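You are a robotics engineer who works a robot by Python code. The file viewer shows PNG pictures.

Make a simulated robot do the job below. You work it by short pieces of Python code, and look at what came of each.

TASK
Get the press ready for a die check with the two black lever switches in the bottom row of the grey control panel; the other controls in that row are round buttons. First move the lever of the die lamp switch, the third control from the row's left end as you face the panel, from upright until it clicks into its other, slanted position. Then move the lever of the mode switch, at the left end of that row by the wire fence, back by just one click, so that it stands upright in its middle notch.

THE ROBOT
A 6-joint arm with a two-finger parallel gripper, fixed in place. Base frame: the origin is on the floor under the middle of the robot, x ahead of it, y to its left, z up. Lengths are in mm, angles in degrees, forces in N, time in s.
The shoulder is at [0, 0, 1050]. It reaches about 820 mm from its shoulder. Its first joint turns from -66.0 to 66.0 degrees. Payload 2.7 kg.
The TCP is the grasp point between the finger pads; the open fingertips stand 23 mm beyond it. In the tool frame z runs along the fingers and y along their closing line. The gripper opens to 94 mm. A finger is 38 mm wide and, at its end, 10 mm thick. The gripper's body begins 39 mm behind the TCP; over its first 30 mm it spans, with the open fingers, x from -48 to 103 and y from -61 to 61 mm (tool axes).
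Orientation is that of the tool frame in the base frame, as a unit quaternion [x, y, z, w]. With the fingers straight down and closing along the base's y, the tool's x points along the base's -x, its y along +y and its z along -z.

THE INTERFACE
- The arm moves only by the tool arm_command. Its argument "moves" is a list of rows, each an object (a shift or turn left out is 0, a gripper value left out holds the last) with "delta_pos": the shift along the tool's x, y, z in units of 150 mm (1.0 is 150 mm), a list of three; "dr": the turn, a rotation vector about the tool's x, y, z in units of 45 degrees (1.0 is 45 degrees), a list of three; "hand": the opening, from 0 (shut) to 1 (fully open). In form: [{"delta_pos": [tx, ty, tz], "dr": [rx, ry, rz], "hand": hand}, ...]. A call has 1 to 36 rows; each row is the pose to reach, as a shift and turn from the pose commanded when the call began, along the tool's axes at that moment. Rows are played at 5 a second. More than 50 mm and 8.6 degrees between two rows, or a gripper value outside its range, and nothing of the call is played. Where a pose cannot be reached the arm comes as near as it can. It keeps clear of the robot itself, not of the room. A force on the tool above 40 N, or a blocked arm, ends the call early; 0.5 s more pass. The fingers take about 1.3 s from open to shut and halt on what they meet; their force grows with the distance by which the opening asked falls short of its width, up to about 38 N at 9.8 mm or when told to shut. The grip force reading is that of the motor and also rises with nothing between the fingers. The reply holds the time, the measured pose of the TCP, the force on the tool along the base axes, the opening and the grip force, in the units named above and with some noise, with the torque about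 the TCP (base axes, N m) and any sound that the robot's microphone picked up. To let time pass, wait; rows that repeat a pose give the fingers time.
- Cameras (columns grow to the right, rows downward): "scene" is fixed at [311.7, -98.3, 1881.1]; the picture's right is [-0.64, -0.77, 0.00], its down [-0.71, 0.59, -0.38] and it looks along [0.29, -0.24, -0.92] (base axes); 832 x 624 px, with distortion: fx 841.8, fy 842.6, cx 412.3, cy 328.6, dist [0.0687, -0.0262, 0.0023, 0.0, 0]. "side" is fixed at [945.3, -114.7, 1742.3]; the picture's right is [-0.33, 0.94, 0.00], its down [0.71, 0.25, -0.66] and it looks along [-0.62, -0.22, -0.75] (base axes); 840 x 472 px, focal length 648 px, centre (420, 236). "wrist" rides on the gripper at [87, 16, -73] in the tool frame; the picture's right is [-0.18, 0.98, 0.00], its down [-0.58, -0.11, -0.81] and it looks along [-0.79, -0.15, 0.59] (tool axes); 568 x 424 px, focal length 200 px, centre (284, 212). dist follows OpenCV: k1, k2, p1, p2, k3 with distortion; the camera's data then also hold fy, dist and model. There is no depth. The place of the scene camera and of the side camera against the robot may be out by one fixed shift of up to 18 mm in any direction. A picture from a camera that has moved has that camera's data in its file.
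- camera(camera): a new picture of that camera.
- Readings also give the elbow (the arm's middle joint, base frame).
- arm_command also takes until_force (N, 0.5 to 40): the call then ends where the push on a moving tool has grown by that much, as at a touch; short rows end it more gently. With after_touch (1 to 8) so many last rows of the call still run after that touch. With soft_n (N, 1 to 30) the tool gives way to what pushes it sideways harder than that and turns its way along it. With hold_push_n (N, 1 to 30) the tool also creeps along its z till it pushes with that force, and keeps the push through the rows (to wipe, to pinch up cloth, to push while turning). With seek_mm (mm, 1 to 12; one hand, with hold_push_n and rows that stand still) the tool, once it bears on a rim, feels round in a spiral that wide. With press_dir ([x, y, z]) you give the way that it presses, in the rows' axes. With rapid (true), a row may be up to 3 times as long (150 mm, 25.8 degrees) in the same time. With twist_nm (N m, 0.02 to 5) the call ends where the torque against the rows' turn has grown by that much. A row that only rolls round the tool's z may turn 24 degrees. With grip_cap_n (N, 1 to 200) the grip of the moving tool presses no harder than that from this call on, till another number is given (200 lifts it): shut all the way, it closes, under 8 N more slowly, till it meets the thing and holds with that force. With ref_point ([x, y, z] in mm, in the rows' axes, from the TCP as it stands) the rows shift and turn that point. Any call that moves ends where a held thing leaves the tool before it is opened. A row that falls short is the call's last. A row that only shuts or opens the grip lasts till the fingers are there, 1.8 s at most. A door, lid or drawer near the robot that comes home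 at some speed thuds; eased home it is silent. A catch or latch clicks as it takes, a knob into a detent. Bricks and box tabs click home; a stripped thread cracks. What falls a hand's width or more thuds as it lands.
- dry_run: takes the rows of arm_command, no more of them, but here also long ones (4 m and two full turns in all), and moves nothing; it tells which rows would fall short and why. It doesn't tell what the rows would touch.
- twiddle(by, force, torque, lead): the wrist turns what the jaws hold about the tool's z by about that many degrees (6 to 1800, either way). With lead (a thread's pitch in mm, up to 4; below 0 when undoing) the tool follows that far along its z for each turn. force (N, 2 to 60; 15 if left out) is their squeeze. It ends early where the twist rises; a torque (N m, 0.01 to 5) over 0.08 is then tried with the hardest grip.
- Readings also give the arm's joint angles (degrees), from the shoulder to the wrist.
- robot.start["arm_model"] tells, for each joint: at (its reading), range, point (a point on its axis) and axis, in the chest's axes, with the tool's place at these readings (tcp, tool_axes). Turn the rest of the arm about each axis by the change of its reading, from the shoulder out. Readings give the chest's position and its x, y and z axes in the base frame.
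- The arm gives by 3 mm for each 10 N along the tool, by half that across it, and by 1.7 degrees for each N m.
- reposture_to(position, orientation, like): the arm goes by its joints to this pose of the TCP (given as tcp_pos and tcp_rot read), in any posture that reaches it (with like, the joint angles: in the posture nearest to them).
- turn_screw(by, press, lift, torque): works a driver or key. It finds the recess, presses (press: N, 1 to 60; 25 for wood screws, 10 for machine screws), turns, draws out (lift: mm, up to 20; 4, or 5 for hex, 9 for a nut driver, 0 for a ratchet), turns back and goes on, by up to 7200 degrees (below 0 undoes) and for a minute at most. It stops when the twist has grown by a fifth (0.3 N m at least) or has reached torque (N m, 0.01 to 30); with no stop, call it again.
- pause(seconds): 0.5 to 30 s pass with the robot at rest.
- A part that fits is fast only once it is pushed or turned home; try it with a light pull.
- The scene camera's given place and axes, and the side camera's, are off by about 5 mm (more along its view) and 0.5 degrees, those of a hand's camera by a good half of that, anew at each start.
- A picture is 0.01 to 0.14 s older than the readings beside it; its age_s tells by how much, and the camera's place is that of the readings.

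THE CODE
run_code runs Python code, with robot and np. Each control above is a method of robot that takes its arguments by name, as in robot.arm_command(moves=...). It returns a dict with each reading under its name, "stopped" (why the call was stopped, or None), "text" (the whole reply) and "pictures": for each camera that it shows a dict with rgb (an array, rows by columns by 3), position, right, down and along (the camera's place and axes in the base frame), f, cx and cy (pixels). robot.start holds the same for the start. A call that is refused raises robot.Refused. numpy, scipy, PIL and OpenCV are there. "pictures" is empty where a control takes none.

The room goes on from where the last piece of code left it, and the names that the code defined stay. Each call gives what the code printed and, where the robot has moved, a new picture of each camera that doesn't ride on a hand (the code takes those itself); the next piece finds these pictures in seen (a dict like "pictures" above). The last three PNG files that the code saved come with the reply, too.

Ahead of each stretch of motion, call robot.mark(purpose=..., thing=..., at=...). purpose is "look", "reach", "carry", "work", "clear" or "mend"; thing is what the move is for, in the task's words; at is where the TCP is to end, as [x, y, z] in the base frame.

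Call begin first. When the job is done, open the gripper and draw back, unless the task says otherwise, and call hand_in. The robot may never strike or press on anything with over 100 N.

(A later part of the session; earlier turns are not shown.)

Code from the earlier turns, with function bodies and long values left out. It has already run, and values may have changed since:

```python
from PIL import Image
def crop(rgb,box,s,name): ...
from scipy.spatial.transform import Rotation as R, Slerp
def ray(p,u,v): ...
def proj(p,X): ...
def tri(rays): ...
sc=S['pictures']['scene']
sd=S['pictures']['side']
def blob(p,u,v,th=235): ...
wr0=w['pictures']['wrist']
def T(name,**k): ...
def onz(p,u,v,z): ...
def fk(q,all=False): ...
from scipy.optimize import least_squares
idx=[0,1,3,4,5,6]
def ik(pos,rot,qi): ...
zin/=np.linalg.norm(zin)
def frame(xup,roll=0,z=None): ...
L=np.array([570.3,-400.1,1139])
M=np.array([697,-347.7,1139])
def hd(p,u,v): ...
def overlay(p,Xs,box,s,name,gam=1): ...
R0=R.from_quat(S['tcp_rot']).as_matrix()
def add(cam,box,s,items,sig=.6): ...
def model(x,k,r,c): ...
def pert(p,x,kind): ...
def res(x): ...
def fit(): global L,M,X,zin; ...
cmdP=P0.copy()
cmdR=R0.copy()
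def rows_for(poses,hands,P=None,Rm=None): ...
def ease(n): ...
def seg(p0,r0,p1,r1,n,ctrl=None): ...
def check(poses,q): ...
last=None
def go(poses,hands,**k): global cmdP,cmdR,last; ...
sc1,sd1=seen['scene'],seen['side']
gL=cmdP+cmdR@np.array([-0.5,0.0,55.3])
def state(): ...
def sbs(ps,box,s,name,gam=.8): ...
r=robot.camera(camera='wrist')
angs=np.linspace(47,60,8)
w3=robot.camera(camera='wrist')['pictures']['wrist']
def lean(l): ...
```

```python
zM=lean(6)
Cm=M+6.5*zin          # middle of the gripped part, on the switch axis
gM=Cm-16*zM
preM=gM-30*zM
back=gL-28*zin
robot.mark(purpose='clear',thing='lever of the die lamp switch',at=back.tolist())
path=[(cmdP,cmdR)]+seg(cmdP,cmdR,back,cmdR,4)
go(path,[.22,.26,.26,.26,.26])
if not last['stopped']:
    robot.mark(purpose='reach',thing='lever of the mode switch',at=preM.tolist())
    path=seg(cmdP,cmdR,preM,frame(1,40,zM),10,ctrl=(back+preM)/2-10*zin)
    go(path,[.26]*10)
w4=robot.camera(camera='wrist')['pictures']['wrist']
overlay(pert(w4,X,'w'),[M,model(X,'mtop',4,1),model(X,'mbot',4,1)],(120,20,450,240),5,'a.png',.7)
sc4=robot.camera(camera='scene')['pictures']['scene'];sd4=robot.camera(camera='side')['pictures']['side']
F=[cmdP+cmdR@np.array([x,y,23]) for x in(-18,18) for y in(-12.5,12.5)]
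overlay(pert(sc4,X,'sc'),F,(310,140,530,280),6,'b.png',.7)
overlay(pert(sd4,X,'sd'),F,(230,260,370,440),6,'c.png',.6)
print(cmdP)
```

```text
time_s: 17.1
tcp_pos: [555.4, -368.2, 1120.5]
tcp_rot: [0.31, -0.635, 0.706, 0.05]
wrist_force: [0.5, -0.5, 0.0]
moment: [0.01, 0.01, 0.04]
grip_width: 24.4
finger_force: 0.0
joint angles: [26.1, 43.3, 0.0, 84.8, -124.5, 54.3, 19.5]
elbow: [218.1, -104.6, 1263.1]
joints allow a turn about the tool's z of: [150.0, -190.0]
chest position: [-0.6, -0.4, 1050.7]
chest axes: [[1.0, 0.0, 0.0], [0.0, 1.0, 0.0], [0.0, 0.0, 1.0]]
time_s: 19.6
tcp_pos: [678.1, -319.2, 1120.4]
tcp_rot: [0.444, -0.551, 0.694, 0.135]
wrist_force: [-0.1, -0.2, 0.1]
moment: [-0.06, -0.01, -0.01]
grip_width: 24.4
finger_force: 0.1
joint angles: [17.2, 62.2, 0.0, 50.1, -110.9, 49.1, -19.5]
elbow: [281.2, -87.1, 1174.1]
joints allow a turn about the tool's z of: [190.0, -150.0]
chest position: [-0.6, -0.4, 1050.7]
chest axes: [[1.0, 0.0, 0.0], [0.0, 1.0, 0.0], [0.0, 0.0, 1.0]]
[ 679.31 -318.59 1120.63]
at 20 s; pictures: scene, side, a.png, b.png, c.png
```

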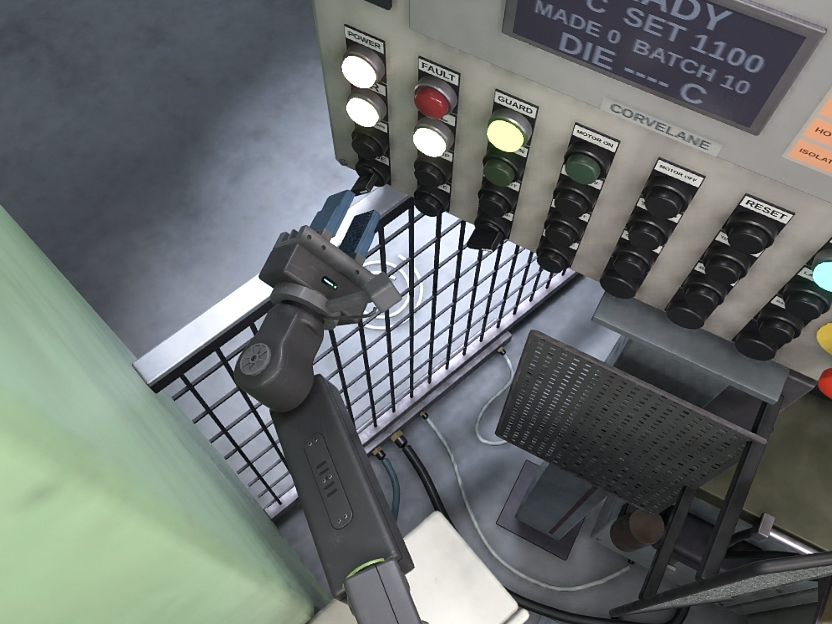

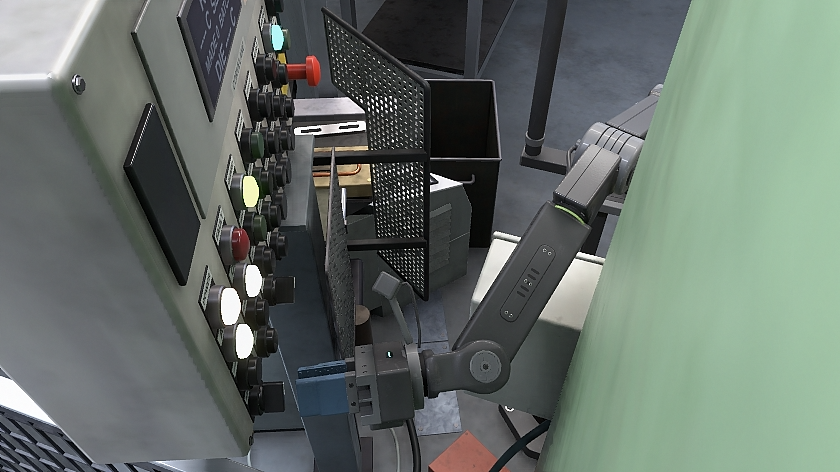

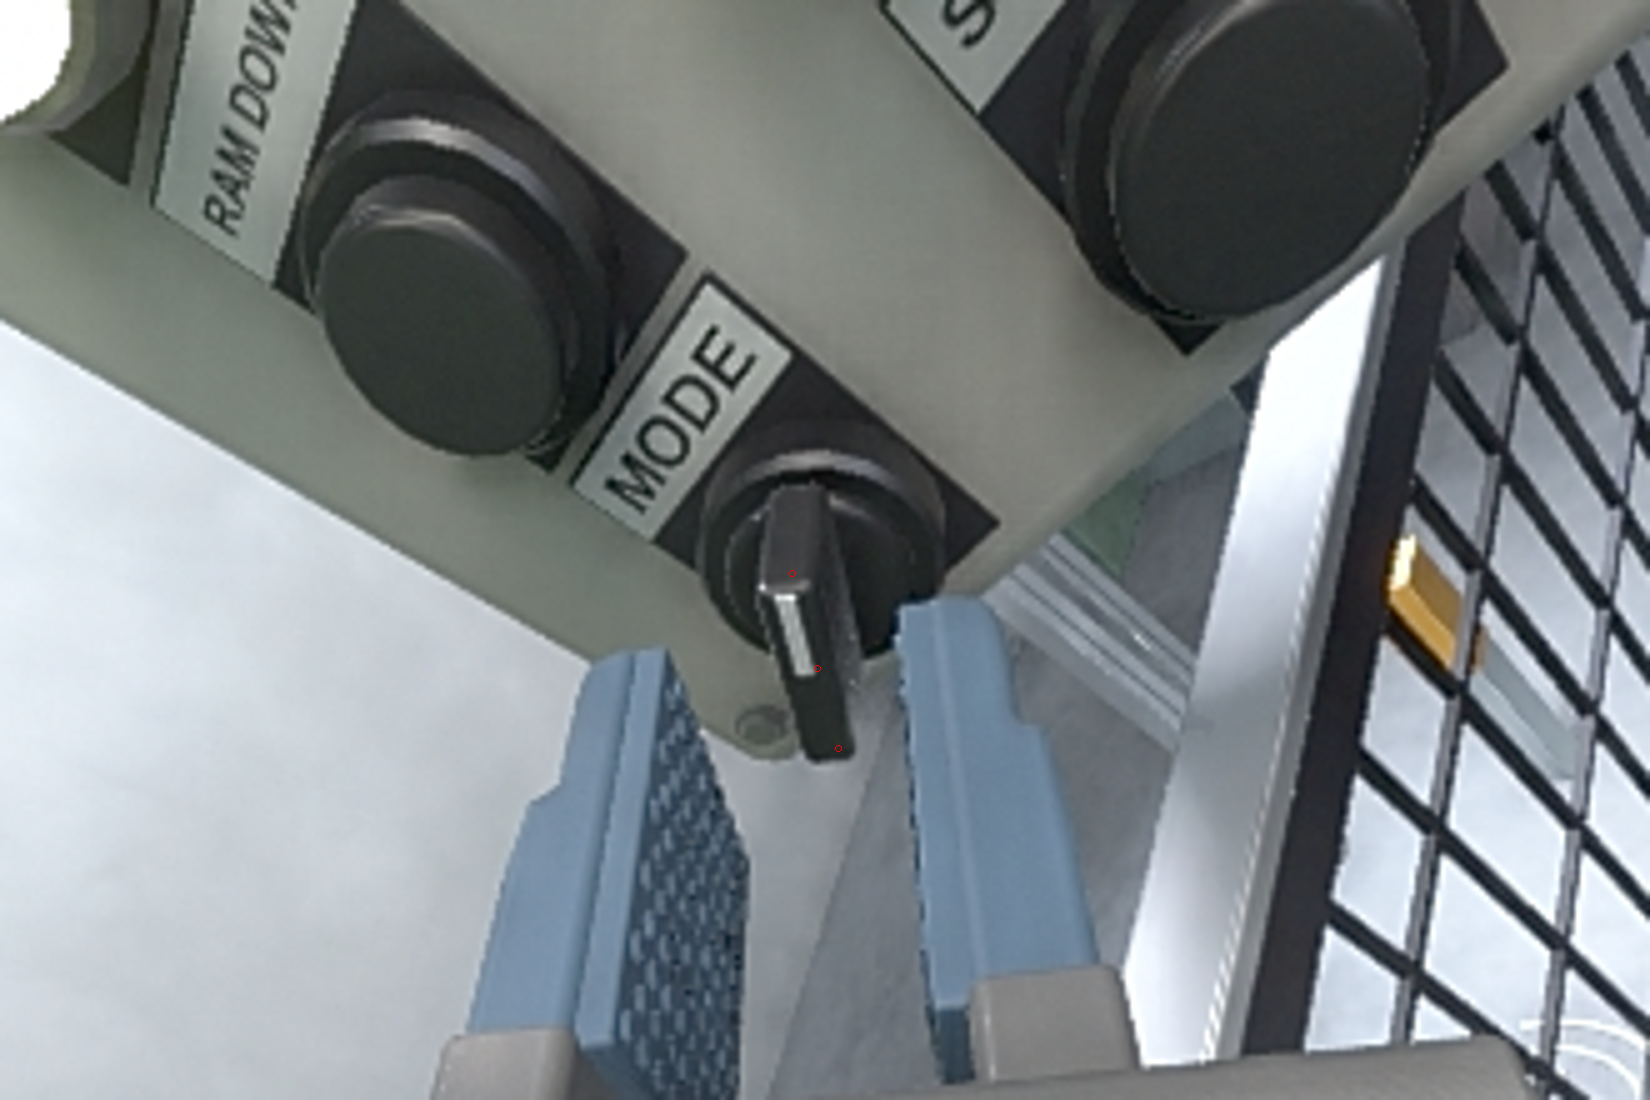

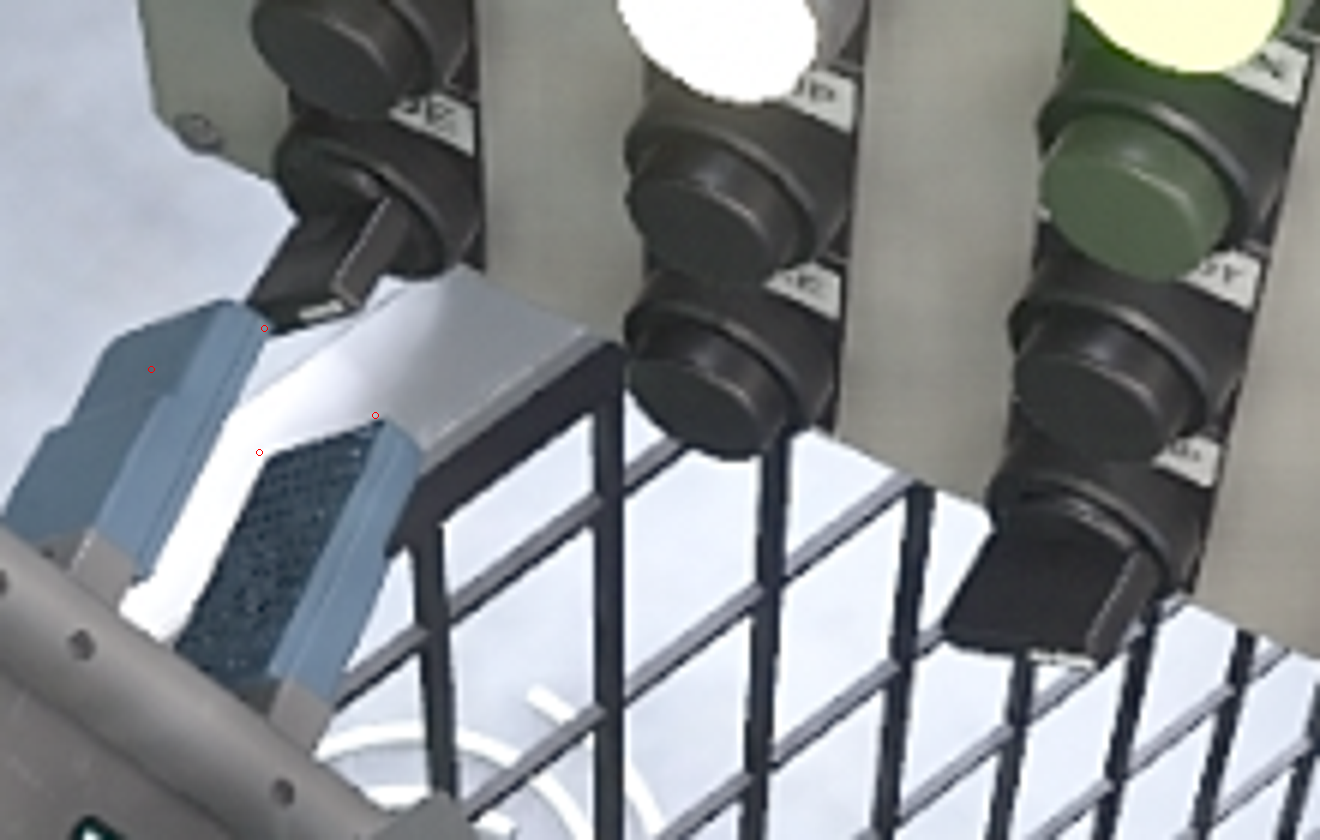

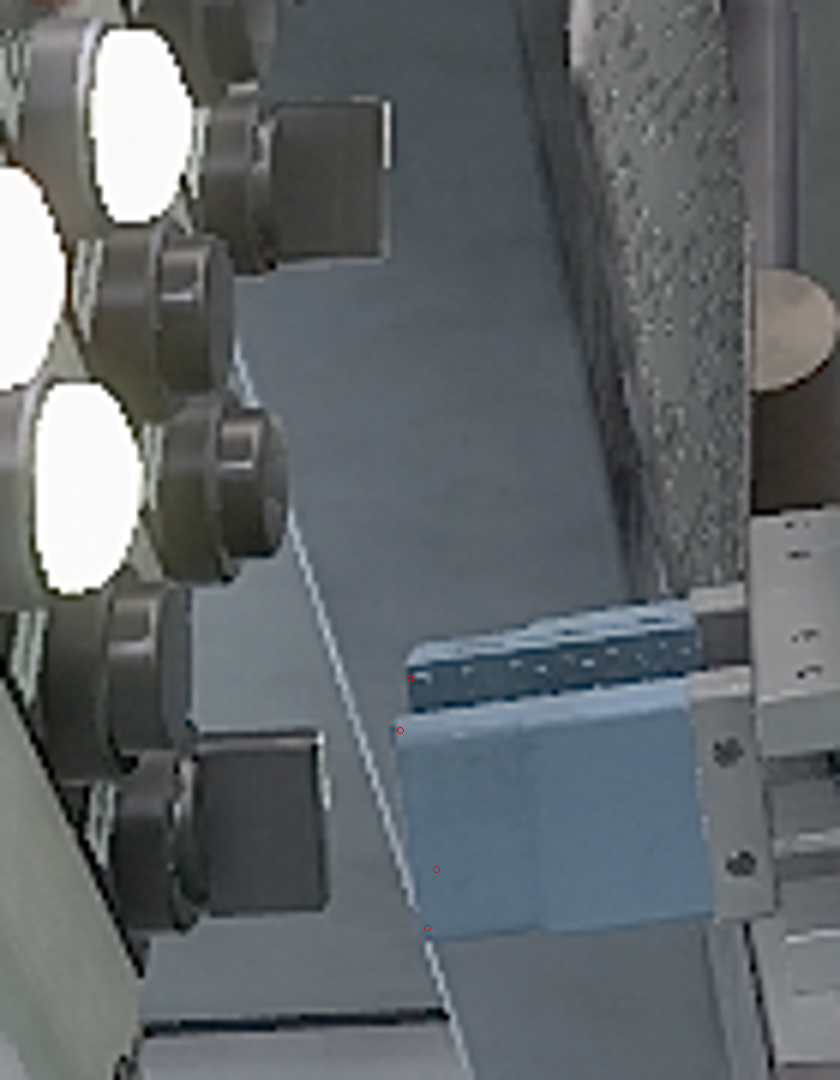

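```python
a=tri([ray(sc,310+268/6-.5,140+326/6-.5),ray(sd,230+398/6-.5,260+716/6-.5)])[0]
b=tri([ray(sc,310+378/6-.5,140+420/6-.5),ray(sd,230+409/6-.5,260+664/6-.5)])[0]
c=tri([ray(sc,310+346/6-.5,140+299/6-.5),ray(sd,230+321/6-.5,260+740/6-.5)])[0]
print('direct: lever centre in tool',cmdR.T@(c-(a+b)/2)+[18-15.4,0,23],cmdR.T@(b-a))
print('planned',cmdR.T@(M-cmdP))
# wrist camera in the tool frame
def incam(wp,Rt):
    q=pert(wp,X,'w');o=dict(q);o['position']=np.array([87,16.3,-73.])+Rt.T@(q['position']-wp['position'])
    for k in('right','down','along'):o[k]=Rt.T@q[k]
    return o
wt=incam(wr0,R0)
print('grip check',(proj(wt,[[15.4,0,9.5],[8.1,0,9.5],[-15.4,0,9.5]])+.5-[120,60])*4,'seen (629,433),(639,471),(655,574)')
pts4=[('mtop',4,1,785,588),('mbot',4,1,828,762),('mmark',4,1,794,634),('TL',4,1,575,487),('TR',4,1,708,283),('BR',4,1,792,355),('BL',4,1,650,541),('TL',3,1,157,204),('BL',3,1,272,285),('BL',4,2,980,112),('TL',4,2,888,8)]
def f(t):
    return np.concatenate([proj(wt,cmdR.T@(model(X,k,r,c)-cmdP)+t)[0]-[120+x/5-.5,20+y/5-.5] for k,r,c,x,y in pts4])
s=least_squares(f,np.zeros(3));print('wrist offset',s.x,s.fun)
```

```text
direct: lever centre in tool [-3.59  0.02 38.79] [-0.5  25.5  -0.28]
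planned [-0.44 -0.52 39.54]
grip check [[636.61 421.5 ]
 [647.83 462.72]
 [677.04 570.1 ]] seen (629,433),(639,471),(655,574)
wrist offset [-1.9  -1.95 -0.08] [-0.56  0.01  0.23  0.01  0.2   0.3  -0.28  0.08 -0.15  0.19 -0.12  0.28
  0.05 -0.28  0.13  0.01  0.27 -0.43 -0.05  0.01  0.23 -0.18]
at 20 s; pictures: none, as the robot has not moved
```

```python
gM=gM+cmdR@np.array([-1.2,-.5,0])
robot.mark(purpose='reach',thing='lever of the mode switch',at=gM.tolist())
path=seg(cmdP,cmdR,gM,cmdR,5)
go(path+[path[-1]],[.26,.22,.22,.22,.22,0],grip_cap_n=15)
print(frame(1,0,zM).T@np.array(last['wrist_force']),frame(1,0,zM).T@np.array(last['moment']))
w5=robot.camera(camera='wrist')['pictures']['wrist']
overlay(w5,[],(120,60,450,280),4,'a.png',.7)
```

```text
time_s: 22.2
tcp_pos: [693.9, -344.1, 1120.2]
tcp_rot: [0.445, -0.552, 0.692, 0.135]
wrist_force: [5.2, -0.6, 0.0]
moment: [0.1, 0.09, -0.19]
grip_width: 9.2
finger_force: 23.9
joint angles: [18.4, 72.2, 0.0, 30.9, -103.0, 45.3, -31.5]
elbow: [294.2, -96.0, 1118.5]
joints allow a turn about the tool's z of: [200.0, -140.0]
chest position: [-0.5, -0.4, 1050.7]
chest axes: [[1.0, 0.0, -0.0001], [0.0, 1.0, 0.0], [0.0001, 0.0, 1.0]]
[ 0.   -4.32  2.96] [-0.19 -0.13 -0.03]
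at 22 s; pictures: scene, side, a.png
```

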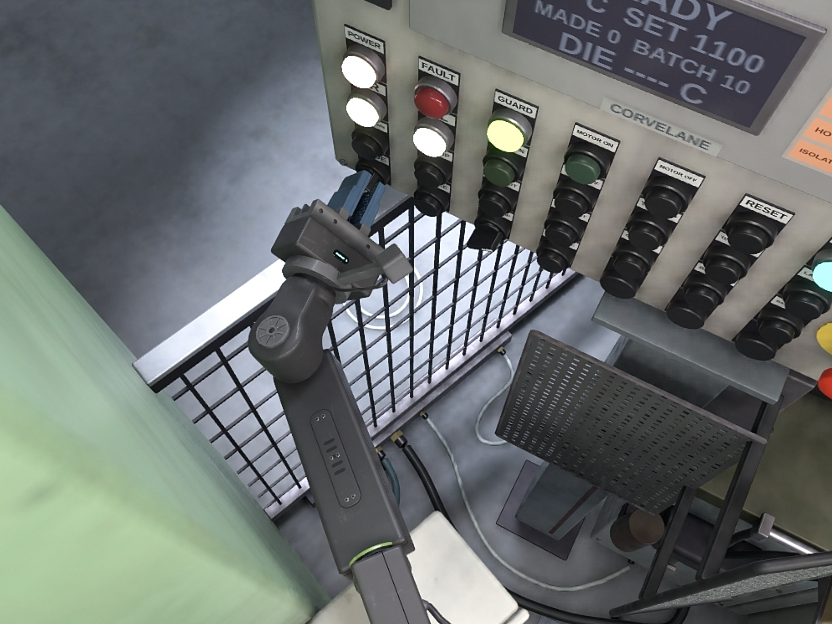

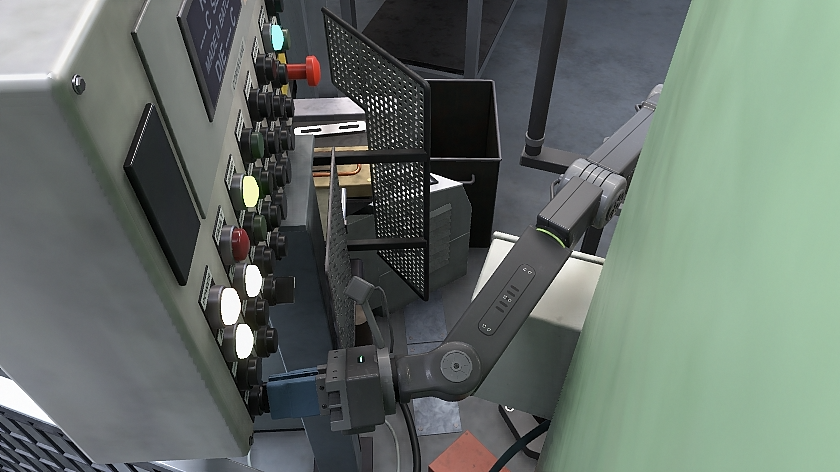

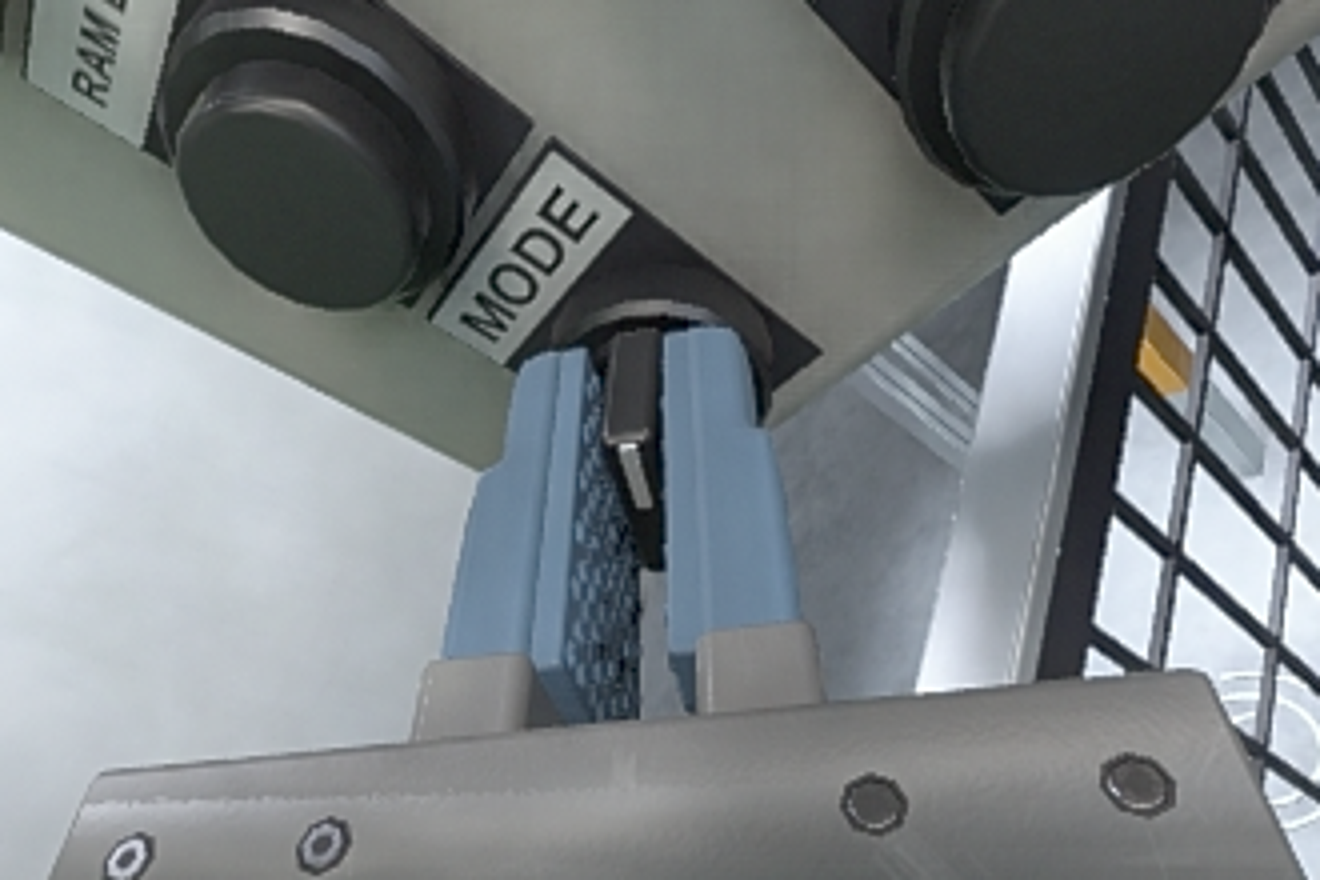

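```python
robot.mark(purpose='work',thing='lever of the mode switch',at=gM.tolist())
angs=40-40.3*ease(12)
go([(gM,frame(1,a,zM)) for a in angs],[None]*12,twist_nm=0.45)
state()
w6=robot.camera(camera='wrist')['pictures']['wrist']
overlay(w6,[],(120,60,450,280),4,'a.png',.7)
```

```text
time_s: 25.0
tcp_pos: [694.6, -345.1, 1118.9]
tcp_rot: [0.607, -0.367, 0.602, 0.366]
wrist_force: [5.8, -1.7, 1.6]
moment: [0.29, 0.11, -0.19]
grip_width: 9.7
finger_force: 16.5
joint angles: [18.2, 73.1, 0.0, 29.1, -101.8, 45.4, -73.2]
elbow: [298.9, -94.8, 1116.1]
joints allow a turn about the tool's z of: [240.0, -100.0]
chest position: [-0.4, -0.4, 1050.7]
chest axes: [[1.0, 0.0, -0.0002], [0.0, 1.0, 0.0], [0.0002, 0.0, 1.0]]
heard: click
rot [ 5.69 -0.38 -0.16] F [ 1.6  -4.75  3.74] M [-0.19 -0.31  0.01]
at 25 s; pictures: scene, side, a.png
```

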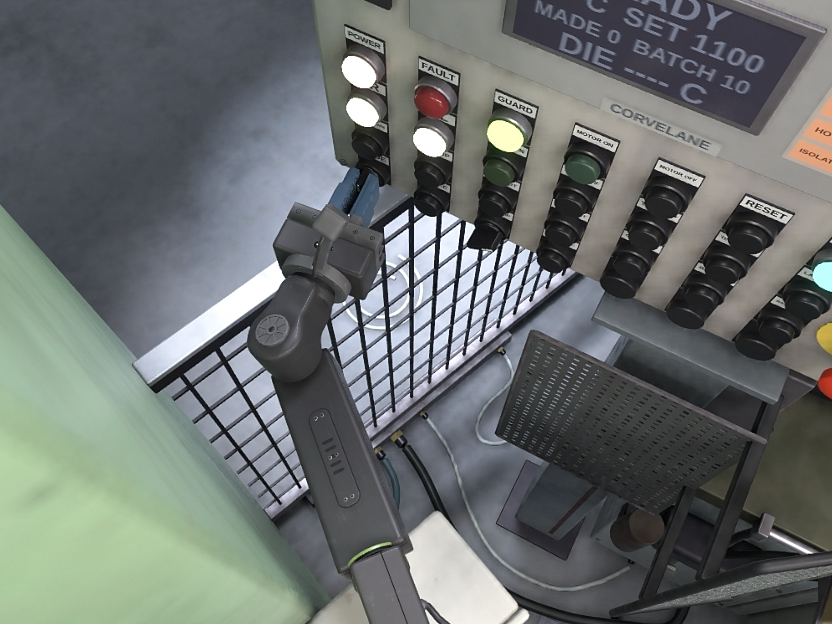

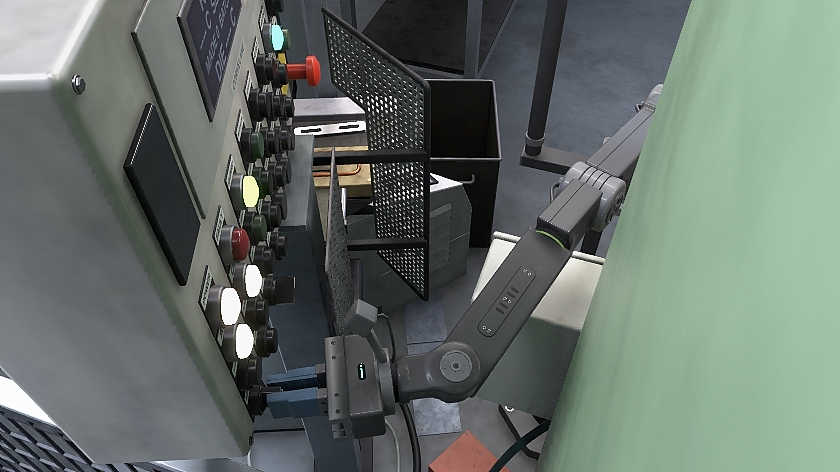

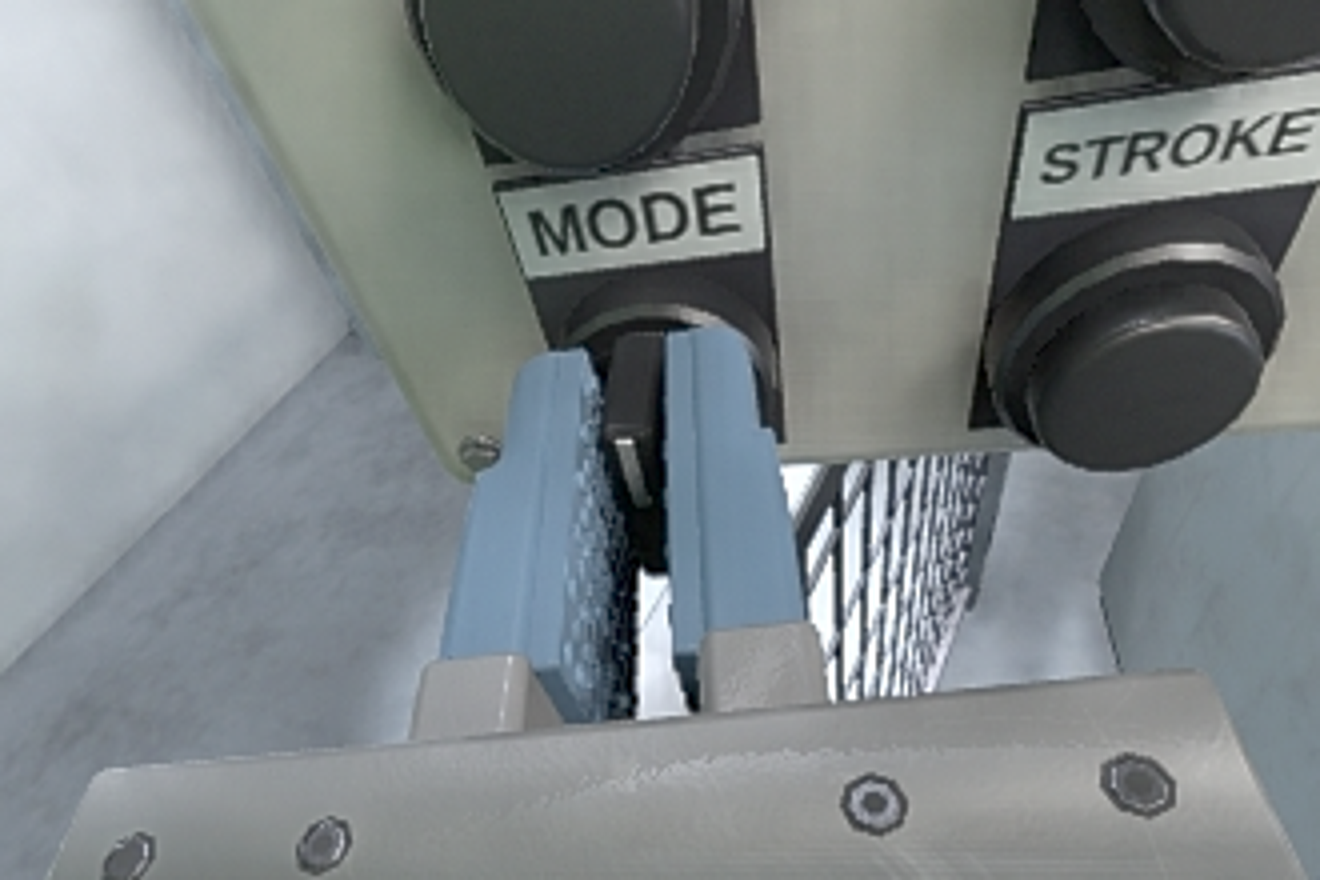

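```python
b1=gM-26*zM
endP=np.array([600,-272,1145.]);endR=frame(1,0,lean(27))
p1=[(gM-d*zM,cmdR) for d in(0,4,11,19)]
p2=seg(p1[-1][0],cmdR,endP,endR,9,ctrl=gM-50*zM+np.array([-10,-3,0]))
path=p1+p2
hs=[.24,.28,.3,.32]+list(np.linspace(.36,1,9))
q=np.array(last['joint angles']);js=[]
for p,r in path:
    q,e=ik(p,r,q);js.append(q[0])
print(np.array(js))
assert min(js)>16.7
robot.mark(purpose='clear',thing='lever of the mode switch',at=endP.tolist())
go(path,hs)
w7=robot.camera(camera='wrist')['pictures']['wrist'];sc7=robot.camera(camera='scene')['pictures']['scene']
up=np.array([0,0,1.]);rt=np.cross(zin,up)
E=[C+s*15.4*(up*np.cos(np.radians(a))+rt*np.sin(np.radians(a))) for C,a in((M,0),(L,60)) for s in(-1,1)]
overlay(pert(w7,X,'w'),E,(150,0,568,260),4,'a.png',.7)
overlay(pert(sc7,X,'sc'),E,(310,140,530,280),6,'b.png',.7)
```

```text
[18.35 18.24 17.97 17.59 17.93 18.42 19.03 19.76 20.58 21.44 22.28 23.04
 23.61]
time_s: 29.2
tcp_pos: [598.9, -270.7, 1145.3]
tcp_rot: [0.66, -0.249, 0.663, 0.25]
wrist_force: [0.4, -0.2, -0.2]
moment: [-0.02, 0.01, -0.01]
grip_width: 93.9
finger_force: 0.0
joint angles: [23.6, 35.1, 0.0, 91.8, -152.0, 40.5, -22.0]
elbow: [188.9, -84.1, 1295.8]
joints allow a turn about the tool's z of: [190.0, -150.0]
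chest position: [-0.6, -0.4, 1050.7]
chest axes: [[1.0, 0.0, 0.0], [0.0, 1.0, 0.0], [0.0, 0.0, 1.0]]
at 29 s; pictures: scene, side, a.png, b.png
```

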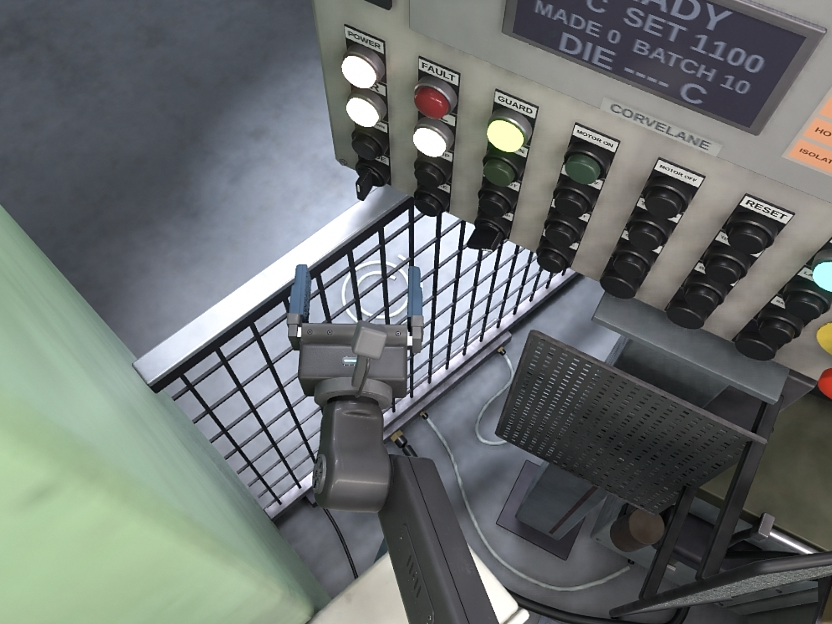

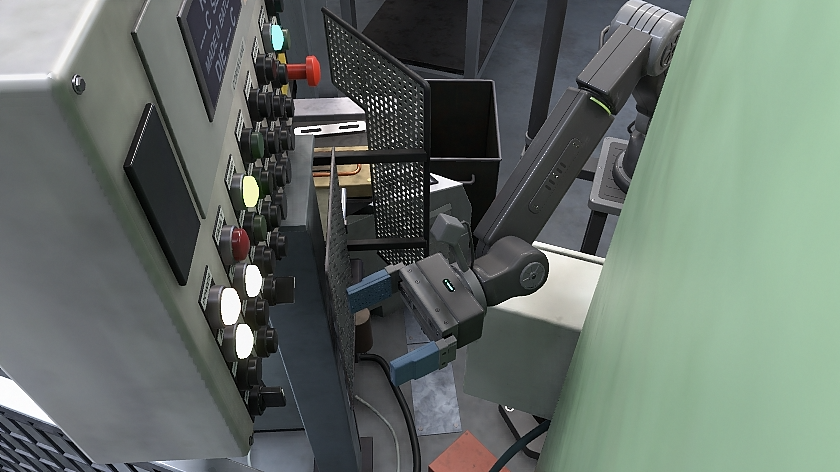

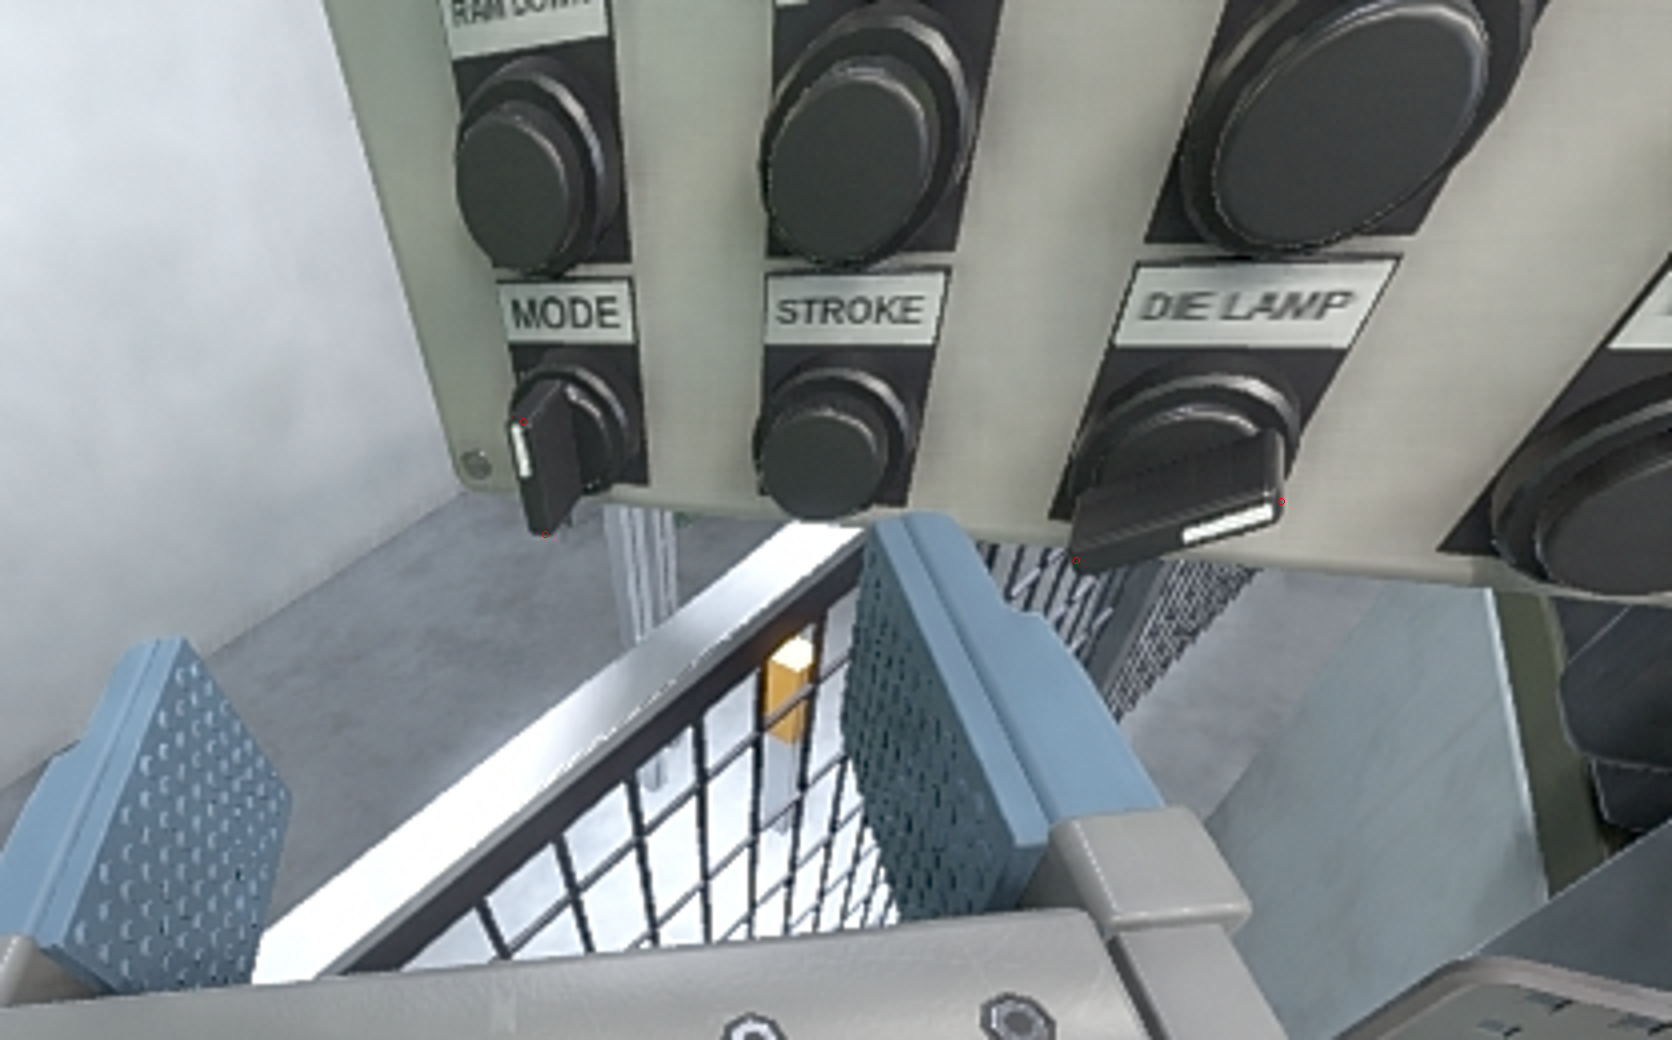

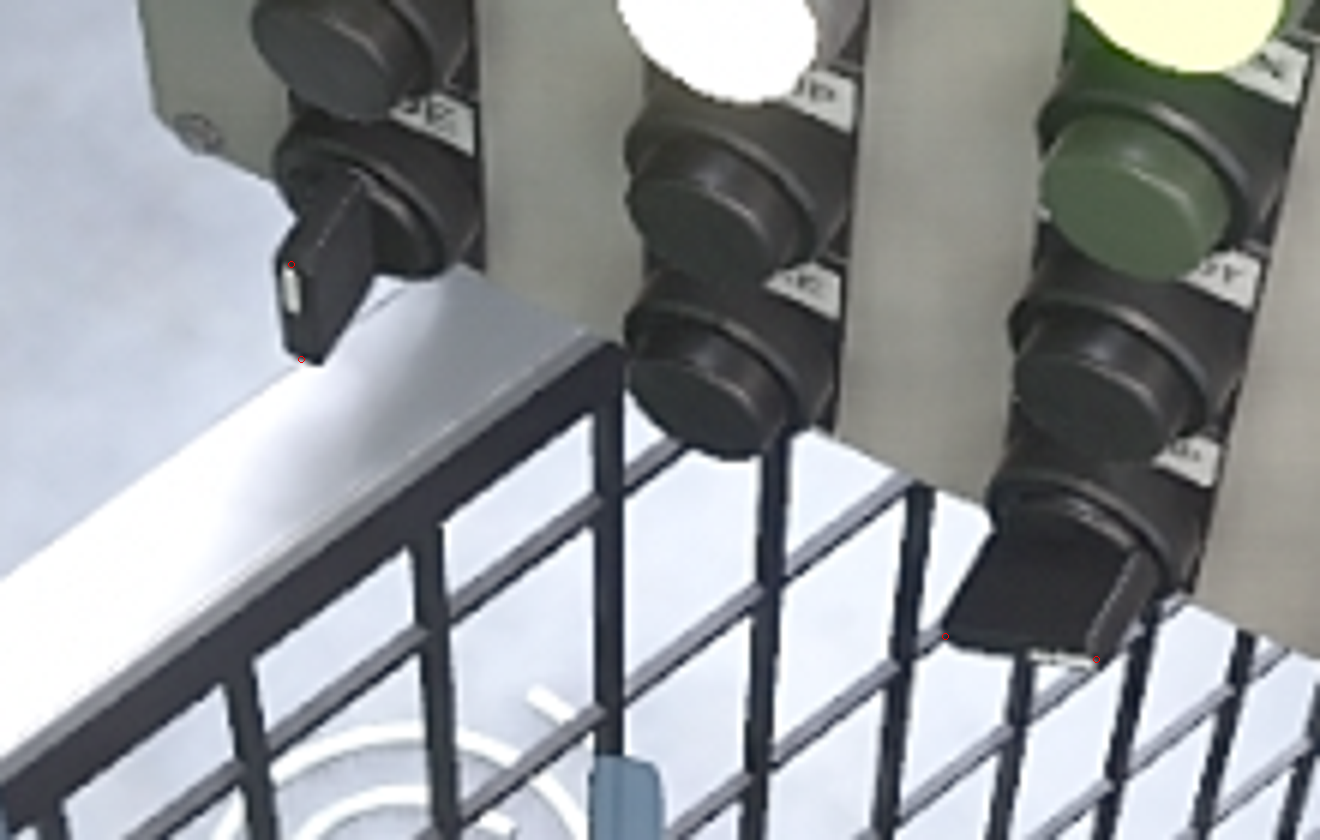

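Request:
hand_in()

```text
Handed in.
```

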